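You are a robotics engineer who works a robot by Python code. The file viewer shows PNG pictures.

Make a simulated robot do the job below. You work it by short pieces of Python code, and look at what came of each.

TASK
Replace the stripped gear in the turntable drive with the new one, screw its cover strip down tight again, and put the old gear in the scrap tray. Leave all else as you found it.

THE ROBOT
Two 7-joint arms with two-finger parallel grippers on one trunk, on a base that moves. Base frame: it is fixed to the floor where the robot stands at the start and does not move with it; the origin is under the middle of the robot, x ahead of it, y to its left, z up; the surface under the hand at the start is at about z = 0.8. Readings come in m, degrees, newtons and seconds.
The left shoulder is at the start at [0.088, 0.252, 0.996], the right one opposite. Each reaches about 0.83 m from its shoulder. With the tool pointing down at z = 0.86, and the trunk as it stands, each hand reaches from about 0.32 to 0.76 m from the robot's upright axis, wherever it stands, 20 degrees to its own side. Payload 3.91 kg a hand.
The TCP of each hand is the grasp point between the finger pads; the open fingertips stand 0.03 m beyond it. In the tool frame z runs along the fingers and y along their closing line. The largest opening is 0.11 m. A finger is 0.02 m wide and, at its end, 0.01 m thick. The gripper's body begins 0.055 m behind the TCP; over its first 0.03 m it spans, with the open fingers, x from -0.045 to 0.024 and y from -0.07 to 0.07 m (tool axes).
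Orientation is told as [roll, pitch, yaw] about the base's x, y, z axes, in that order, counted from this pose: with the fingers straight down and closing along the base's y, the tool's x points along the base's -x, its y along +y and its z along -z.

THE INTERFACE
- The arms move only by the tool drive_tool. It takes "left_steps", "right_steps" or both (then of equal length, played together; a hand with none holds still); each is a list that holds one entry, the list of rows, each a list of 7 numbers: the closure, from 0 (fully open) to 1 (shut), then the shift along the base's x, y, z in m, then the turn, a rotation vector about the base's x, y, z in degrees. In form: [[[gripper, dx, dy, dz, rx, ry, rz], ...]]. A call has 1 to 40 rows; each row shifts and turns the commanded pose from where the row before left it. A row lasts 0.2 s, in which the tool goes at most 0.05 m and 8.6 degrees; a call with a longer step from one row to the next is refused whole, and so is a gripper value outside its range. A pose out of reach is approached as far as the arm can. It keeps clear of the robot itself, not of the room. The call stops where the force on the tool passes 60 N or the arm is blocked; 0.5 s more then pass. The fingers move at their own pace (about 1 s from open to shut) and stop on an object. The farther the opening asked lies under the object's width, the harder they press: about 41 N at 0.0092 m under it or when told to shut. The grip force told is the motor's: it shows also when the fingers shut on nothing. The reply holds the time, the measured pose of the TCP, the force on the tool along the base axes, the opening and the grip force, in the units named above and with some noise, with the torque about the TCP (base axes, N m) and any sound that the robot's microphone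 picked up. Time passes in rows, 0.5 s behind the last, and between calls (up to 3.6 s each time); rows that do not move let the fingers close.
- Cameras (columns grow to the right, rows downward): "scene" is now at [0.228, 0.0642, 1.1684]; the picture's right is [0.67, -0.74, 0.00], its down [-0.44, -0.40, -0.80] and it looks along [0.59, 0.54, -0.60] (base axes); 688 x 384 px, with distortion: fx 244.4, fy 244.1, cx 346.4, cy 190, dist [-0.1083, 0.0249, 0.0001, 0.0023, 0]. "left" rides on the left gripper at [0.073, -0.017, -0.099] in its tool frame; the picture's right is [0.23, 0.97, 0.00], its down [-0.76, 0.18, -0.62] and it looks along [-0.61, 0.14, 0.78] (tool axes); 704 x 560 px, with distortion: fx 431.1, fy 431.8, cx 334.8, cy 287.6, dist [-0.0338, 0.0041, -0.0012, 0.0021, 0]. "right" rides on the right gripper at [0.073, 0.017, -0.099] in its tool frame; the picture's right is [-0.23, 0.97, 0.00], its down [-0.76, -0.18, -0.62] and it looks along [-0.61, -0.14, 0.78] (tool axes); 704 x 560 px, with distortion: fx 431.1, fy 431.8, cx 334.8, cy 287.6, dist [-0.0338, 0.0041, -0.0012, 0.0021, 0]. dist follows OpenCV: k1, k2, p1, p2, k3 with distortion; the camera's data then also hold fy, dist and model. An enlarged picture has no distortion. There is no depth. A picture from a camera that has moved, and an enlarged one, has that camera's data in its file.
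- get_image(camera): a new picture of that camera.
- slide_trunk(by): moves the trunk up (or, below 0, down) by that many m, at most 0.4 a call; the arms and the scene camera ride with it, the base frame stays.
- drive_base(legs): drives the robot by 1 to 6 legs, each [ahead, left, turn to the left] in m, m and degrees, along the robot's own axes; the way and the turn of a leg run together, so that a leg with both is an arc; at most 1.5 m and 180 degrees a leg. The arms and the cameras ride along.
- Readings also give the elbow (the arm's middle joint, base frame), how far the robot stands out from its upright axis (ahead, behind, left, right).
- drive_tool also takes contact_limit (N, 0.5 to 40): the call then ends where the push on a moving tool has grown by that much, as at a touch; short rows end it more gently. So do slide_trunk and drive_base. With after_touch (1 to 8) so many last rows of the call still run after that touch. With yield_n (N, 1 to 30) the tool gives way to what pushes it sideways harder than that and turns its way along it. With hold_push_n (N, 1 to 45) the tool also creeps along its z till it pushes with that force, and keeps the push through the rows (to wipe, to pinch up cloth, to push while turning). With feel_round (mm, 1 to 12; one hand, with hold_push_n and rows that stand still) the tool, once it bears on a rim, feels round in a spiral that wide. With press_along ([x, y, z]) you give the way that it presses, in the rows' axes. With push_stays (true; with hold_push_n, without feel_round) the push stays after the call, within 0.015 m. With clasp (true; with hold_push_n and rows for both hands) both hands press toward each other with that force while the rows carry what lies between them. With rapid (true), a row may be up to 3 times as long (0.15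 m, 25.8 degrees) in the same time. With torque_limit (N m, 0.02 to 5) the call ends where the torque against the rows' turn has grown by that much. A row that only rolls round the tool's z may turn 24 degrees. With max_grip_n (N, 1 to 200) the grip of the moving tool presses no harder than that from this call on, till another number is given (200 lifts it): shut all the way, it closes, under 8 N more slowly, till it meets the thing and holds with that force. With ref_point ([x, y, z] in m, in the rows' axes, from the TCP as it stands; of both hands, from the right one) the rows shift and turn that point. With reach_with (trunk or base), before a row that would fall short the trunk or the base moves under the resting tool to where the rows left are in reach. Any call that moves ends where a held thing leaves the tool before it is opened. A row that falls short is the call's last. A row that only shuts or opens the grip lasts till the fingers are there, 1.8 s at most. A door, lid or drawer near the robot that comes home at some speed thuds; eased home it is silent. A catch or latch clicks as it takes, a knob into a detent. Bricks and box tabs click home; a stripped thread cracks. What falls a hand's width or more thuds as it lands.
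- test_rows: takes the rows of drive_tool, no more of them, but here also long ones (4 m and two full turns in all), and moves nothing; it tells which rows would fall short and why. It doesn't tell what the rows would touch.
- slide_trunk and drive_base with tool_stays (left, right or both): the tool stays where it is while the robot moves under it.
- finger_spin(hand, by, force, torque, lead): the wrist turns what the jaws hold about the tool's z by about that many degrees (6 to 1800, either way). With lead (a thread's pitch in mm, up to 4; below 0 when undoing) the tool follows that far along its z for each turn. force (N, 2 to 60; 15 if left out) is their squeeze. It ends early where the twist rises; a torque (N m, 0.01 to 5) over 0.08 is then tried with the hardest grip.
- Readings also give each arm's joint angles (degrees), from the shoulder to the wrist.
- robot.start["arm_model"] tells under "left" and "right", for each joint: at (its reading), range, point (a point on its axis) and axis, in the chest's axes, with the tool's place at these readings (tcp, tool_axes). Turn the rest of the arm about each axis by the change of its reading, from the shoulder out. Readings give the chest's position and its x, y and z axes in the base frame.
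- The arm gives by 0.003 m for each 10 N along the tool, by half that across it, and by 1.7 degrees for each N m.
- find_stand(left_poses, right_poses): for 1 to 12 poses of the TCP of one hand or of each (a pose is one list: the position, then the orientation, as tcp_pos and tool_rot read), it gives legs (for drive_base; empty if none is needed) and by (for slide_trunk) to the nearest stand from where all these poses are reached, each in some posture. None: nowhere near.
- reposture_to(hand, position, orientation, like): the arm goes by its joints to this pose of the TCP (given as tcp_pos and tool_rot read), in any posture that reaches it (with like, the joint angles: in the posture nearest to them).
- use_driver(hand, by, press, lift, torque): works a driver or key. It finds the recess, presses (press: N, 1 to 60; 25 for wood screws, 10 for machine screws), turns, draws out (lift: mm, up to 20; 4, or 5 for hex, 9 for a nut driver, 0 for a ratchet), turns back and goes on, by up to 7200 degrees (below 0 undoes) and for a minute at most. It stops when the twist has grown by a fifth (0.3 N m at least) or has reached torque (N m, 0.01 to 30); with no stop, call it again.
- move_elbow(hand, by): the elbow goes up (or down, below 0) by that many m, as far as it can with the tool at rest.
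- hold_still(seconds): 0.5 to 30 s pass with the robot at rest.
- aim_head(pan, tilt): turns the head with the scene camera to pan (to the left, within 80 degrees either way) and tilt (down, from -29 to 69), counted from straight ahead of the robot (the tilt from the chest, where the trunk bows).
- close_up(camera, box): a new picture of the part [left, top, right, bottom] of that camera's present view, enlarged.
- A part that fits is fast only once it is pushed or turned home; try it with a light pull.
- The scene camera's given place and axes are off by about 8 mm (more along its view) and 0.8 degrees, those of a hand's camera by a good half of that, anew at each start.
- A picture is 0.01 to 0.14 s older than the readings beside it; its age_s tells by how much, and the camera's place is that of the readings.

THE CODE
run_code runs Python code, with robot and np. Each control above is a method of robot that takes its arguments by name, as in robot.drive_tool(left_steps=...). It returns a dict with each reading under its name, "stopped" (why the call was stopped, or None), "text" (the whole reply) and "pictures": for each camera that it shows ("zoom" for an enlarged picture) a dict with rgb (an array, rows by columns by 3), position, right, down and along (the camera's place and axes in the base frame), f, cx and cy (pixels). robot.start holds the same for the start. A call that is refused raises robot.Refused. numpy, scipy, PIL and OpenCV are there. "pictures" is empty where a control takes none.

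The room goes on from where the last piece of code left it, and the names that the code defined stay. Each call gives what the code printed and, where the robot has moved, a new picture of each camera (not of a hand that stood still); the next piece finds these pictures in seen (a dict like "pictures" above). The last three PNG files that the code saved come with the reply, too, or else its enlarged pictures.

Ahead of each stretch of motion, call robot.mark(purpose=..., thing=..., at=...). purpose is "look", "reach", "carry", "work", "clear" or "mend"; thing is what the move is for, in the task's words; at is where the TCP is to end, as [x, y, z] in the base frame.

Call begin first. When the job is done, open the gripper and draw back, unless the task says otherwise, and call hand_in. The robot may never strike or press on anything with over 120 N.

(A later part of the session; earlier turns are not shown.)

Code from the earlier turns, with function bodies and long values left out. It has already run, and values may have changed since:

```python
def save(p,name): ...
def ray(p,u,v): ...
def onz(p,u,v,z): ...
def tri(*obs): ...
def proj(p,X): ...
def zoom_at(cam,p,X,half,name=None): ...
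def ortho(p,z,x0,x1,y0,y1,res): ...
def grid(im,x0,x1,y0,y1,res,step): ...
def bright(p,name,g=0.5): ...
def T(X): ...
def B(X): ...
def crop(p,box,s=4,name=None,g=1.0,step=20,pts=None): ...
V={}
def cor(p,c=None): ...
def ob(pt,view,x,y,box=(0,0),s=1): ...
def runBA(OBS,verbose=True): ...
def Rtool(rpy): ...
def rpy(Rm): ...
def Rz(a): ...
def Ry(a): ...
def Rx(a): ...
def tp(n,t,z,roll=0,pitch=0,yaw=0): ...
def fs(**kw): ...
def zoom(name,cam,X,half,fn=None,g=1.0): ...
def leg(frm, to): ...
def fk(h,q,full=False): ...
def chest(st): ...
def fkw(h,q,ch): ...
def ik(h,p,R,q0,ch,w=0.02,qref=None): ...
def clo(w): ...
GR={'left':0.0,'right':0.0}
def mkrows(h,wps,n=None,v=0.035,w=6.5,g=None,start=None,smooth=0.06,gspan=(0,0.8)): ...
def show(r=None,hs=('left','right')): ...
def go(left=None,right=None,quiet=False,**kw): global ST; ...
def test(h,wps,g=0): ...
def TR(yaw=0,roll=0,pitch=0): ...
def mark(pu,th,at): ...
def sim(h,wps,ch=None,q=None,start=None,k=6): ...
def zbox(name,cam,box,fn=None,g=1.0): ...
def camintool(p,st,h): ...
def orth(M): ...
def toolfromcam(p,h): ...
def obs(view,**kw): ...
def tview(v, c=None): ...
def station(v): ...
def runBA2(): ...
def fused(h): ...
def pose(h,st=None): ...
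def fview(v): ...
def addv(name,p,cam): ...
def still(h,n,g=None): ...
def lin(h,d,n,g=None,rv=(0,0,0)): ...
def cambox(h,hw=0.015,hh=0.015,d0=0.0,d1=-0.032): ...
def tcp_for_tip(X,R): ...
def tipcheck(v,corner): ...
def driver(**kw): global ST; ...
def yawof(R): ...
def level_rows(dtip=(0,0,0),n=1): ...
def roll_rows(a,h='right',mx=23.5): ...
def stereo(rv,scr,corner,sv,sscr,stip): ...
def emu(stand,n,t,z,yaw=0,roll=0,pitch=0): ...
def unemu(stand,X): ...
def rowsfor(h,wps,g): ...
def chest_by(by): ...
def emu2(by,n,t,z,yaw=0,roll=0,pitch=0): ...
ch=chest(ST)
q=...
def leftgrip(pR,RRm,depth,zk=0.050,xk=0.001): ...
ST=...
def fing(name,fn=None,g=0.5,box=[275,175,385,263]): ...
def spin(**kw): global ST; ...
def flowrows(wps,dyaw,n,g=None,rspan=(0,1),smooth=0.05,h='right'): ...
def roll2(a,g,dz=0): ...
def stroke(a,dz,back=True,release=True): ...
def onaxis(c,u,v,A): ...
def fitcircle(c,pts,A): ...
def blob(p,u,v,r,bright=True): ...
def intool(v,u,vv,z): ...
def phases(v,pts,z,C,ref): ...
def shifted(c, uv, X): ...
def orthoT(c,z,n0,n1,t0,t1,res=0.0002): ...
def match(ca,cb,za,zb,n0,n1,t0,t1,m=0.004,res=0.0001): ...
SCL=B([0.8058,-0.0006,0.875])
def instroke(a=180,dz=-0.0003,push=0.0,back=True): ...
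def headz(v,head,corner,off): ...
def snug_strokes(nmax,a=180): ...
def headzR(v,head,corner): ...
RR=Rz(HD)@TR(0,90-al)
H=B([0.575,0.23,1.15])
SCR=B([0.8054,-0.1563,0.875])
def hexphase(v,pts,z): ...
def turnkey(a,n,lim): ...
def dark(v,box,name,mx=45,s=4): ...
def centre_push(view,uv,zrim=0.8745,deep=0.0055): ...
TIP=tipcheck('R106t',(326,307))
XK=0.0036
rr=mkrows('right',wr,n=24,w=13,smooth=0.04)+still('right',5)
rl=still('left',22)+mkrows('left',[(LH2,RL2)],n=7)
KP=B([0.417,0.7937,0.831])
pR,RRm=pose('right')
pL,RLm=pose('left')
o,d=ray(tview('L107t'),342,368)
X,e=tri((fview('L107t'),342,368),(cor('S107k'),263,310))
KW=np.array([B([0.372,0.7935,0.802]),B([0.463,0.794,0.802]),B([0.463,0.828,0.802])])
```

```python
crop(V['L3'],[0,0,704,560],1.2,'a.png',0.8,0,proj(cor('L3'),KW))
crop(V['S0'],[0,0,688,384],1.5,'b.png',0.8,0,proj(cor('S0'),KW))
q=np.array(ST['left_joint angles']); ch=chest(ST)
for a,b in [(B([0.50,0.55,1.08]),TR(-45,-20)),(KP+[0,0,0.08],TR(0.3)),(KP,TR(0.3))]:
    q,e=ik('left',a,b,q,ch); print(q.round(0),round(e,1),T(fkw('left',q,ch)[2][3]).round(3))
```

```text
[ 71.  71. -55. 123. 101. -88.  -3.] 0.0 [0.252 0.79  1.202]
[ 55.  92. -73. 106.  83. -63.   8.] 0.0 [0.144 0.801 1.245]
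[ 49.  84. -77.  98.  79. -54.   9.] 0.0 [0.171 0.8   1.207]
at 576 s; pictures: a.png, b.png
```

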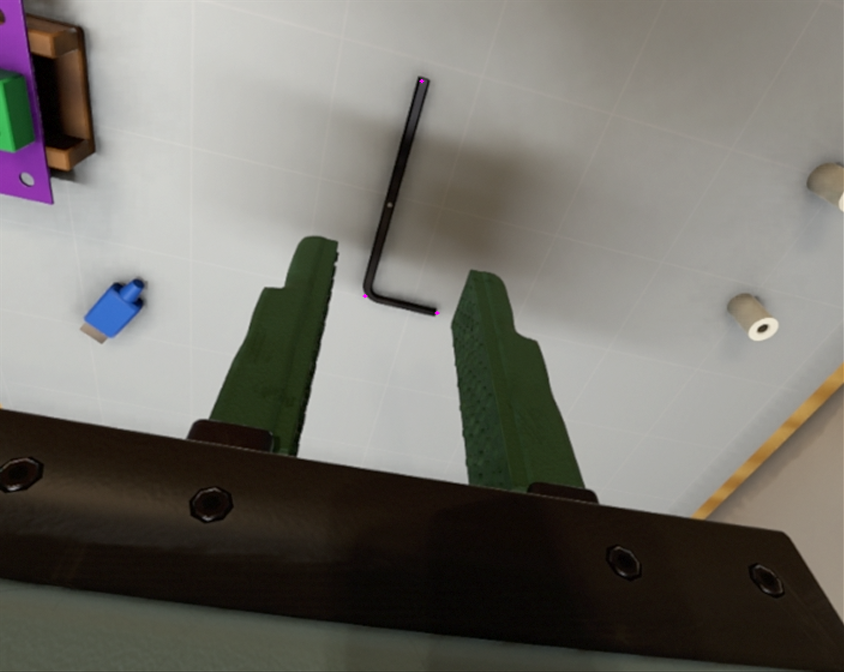

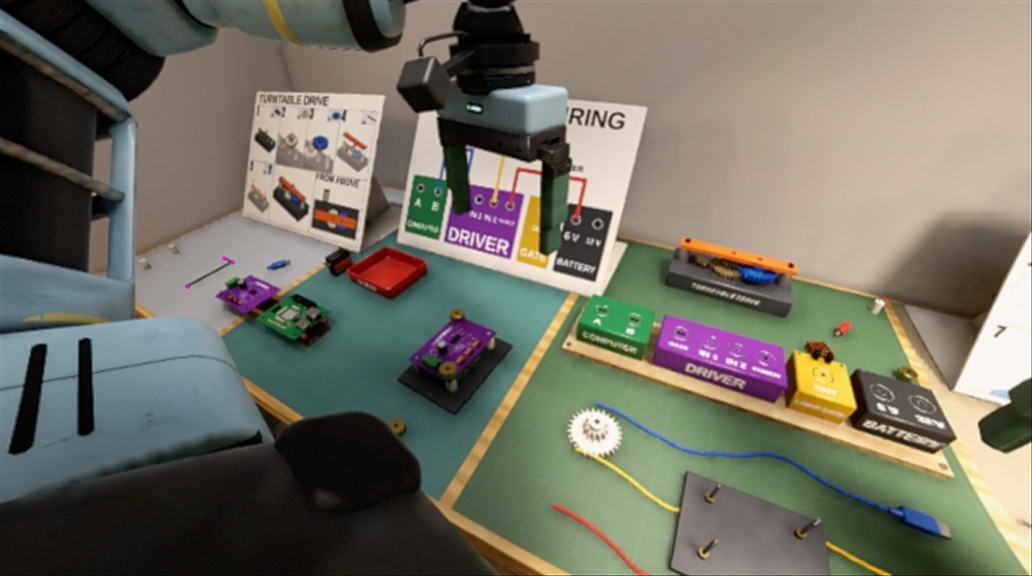

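```python
pR,RRm=pose('right'); pL,RLm=pose('left')
KP=B([0.4158,0.7937,0.8305])
wl=[(B([0.48,0.55,1.07]),TR(-45,-20)),(KP+B([0,-0.015,0.11]),TR(0.3)),(KP+[0,0,0.035],TR(0.3))]
nl=23
rr=still('right',2,clo(0.024))+mkrows('right',[(pR-0.09*RRm[:,2],None)],n=6,g=clo(0.024))
rl=still('left',6)+mkrows('left',wl,n=nl,smooth=0.05)
rr+=still('right',len(rl)-len(rr),0.0)
print(np.linalg.norm(np.array(rl)[:,1:4],axis=1).max(),np.linalg.norm(np.array(rl)[:,4:],axis=1).max())
t=robot.test_rows(left_steps=[rl],right_steps=[rr])['text']; print(t)
if 'every row' in t:
    mark('carry','hex key (back to its place)',KP)
    r=go(left=rl,right=rr)
    addv('L109',robot.get_image(camera='left')['pictures']['left'],'left')
    crop(V['L109'],[0,0,704,560],1.2,'a.png',0.8,0,proj(fview('L109'),KW))
```

```text
0.030032720299140038 5.473233642445786
every row is in reach
t 582.9 stopped None
left T [0.4147 0.7917 0.8646] rot [0.0, -0.2, 15.0] F [0.6 0.2 0.7] M [-0.01 -0.02  0.  ] w 0.0038 gf 13.6 
   q [42.8, 88.0, -67.4, 102.7, 79.6, -57.0, 8.8] elbow [0.1577 0.8006 1.2244]
right T [0.5857 0.1701 1.2169] rot [42.2, 0.0, 23.6] F [-0.3 -0.6 -0.5] M [ 0.01  0.05 -0.03] w 0.1101 gf 0.1 
   q [81.4, 43.8, -47.0, 119.0, -74.4, 82.1, -106.2] elbow [ 0.5272 -0.2042  1.1899]
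  > left joints allow a turn about the tool's z of: [180.0, -160.0]
  > right joints allow a turn about the tool's z of: [290.0, -70.0]
at 583 s; pictures: scene, right, left, a.png
```

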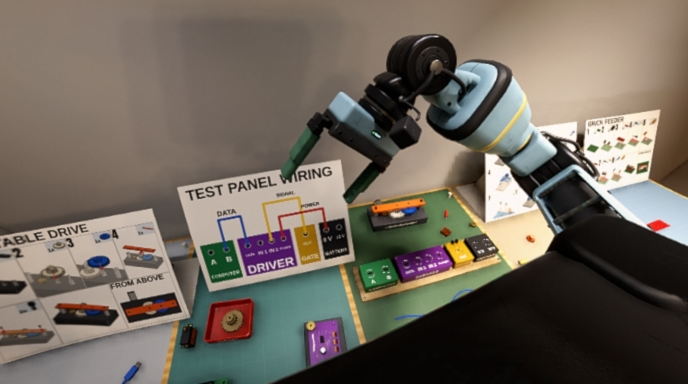

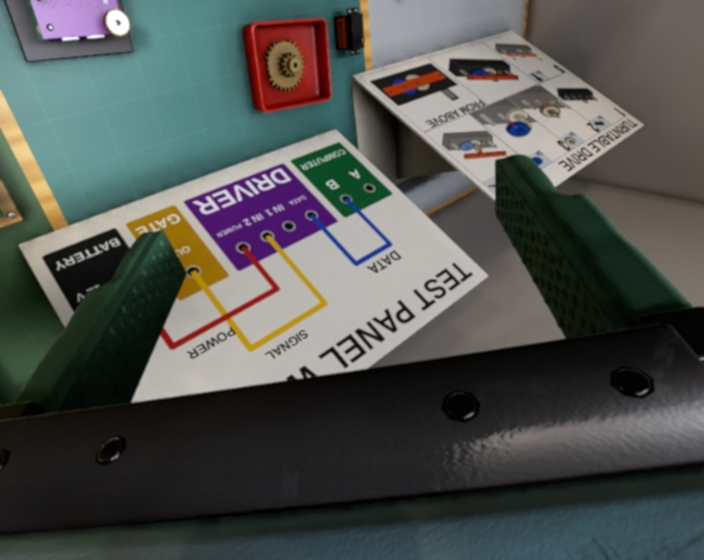

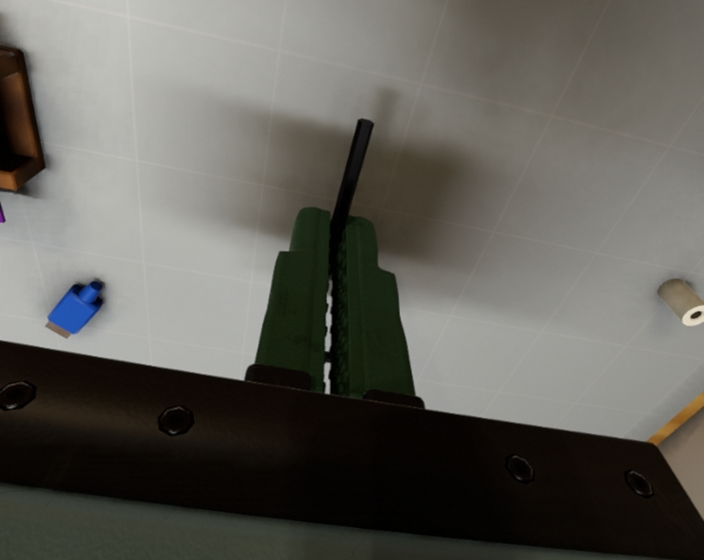

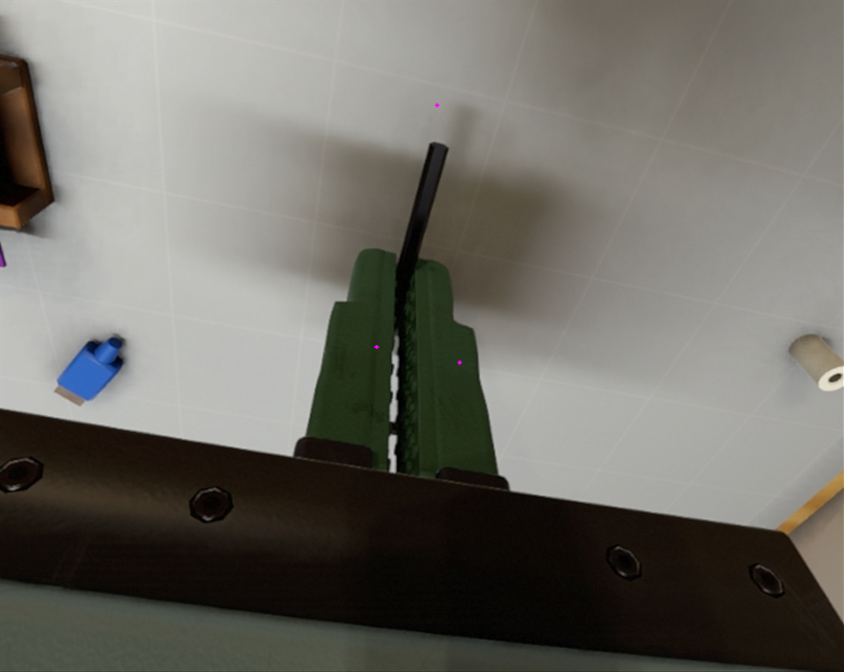

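```python
print(T(onz(cor('L3'),113/1.2,311/1.2,0.806)),T(onz(fview('L109'),75,309,0.806)))
p,R=pose('left')
d=KP-p; d[2]-=0.001
r=go(left=mkrows('left',[(p+d,None)],n=8),contact_limit=3)
p,R=pose('left')
if p[2]<0.834:
    pe=p+B([0,-0.03,0.16])
    mark('clear','hex key',pe)
    rows=still('left',3,clo(0.02)); GR['left']=clo(0.02)
    up=mkrows('left',[(p+[0,0,0.05],None),(pe,None)],n=9,g=0.0,gspan=(0.3,1))
    r=go(left=rows+up)
    addv('L110',robot.get_image(camera='left')['pictures']['left'],'left')
    crop(V['L110'],[150,0,550,320],2.2,'a.png',0.8,0,proj(fview('L110'),KW))
```

```text
[0.4995 0.6839 0.806 ] [0.4997 0.6822 0.806 ]
t 585.0 stopped None
left T [0.4151 0.7961 0.8294] rot [0.0, -0.2, 15.0] F [0.6 1.5 1.8] M [ 0.05  0.04 -0.03] w 0.0038 gf 14.2 
   q [40.8, 84.2, -68.5, 97.8, 78.1, -54.1, 7.9] elbow [0.1692 0.7985 1.2068]
  > left joints allow a turn about the tool's z of: [180.0, -160.0]
t 588.1 stopped None
left T [0.416  0.7657 0.9912] rot [0.3, 0.0, 15.5] F [ 0.1 -1.1  0.4] M [-0.01  0.01 -0.02] w 0.1099 gf 0.0 
   q [55.0, 97.6, -62.4, 116.6, 86.9, -72.7, 13.0] elbow [0.125  0.7997 1.2736]
  > left joints allow a turn about the tool's z of: [180.0, -160.0]
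at 588 s; pictures: scene, left, a.png
```

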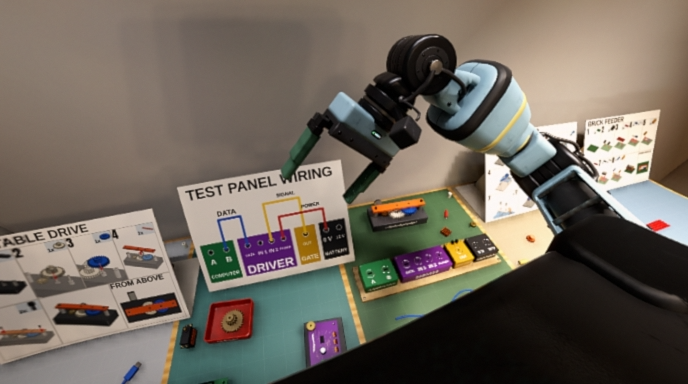

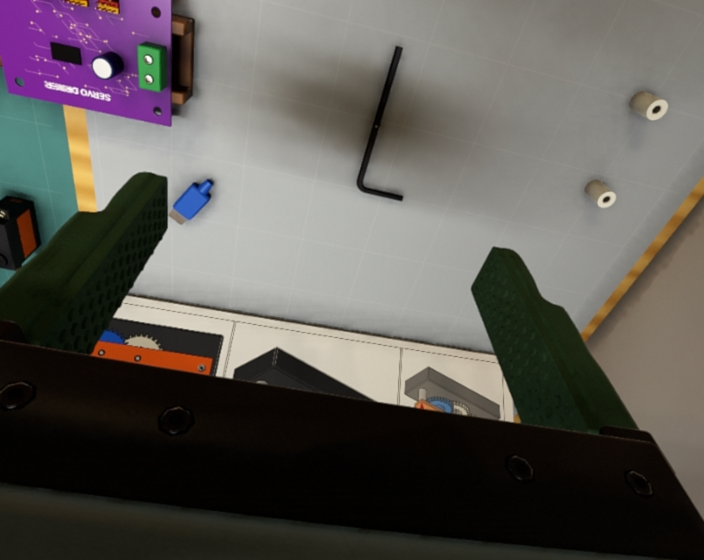

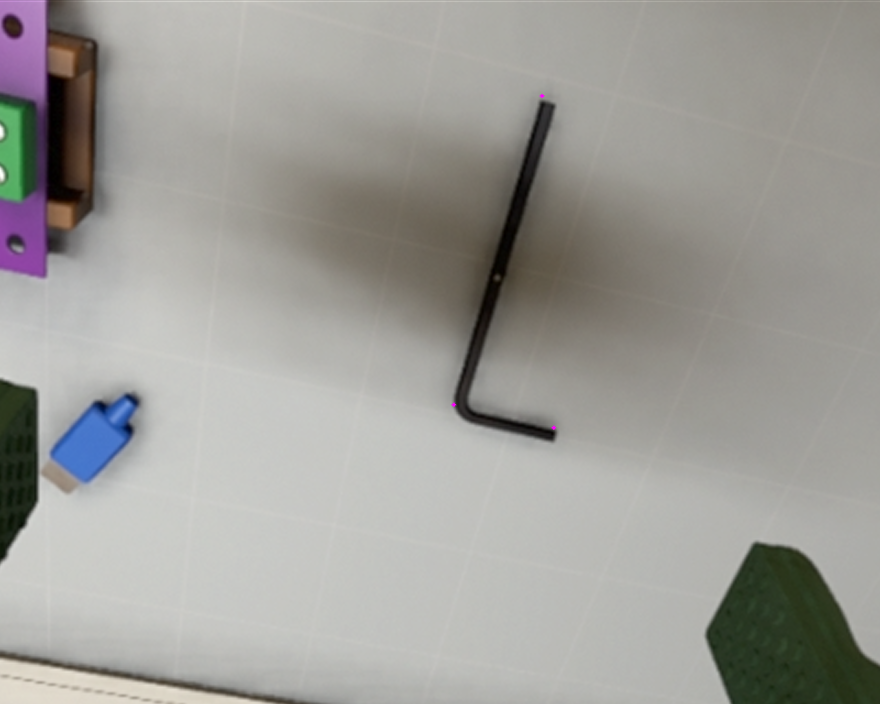

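```python
zoom('S111d','scene',(SCL+SCR)/2-[0,0,0.02],36,'a.png',0.6)
zbox('R111t','right',[220,10,360,120],'b.png',0.7)
zbox('S111w','scene',[170,160,570,384],'c.png',0.8)
```

```text
at 588 s; pictures: a.png, b.png, c.png
```

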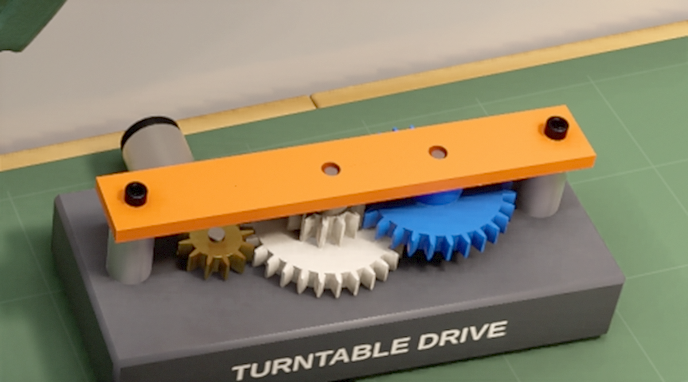

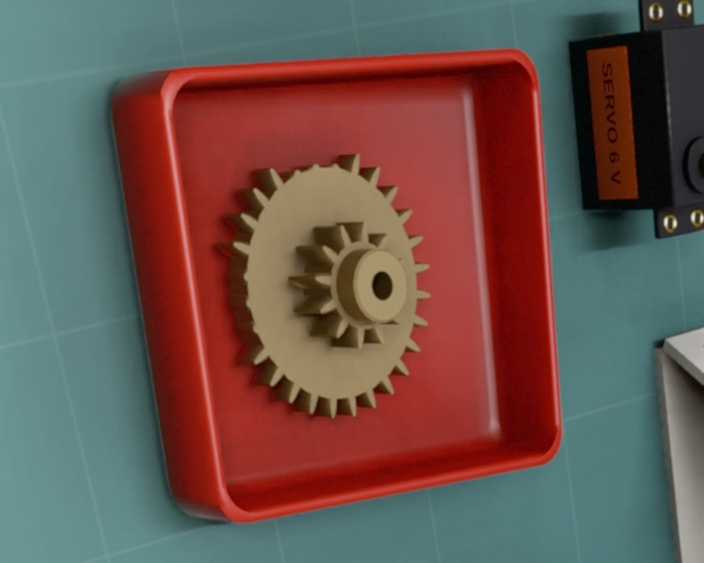

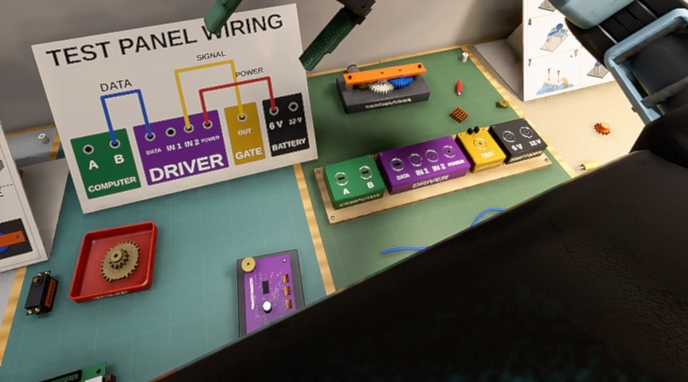

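Request:
hand_in()

```text
Handed in.
```

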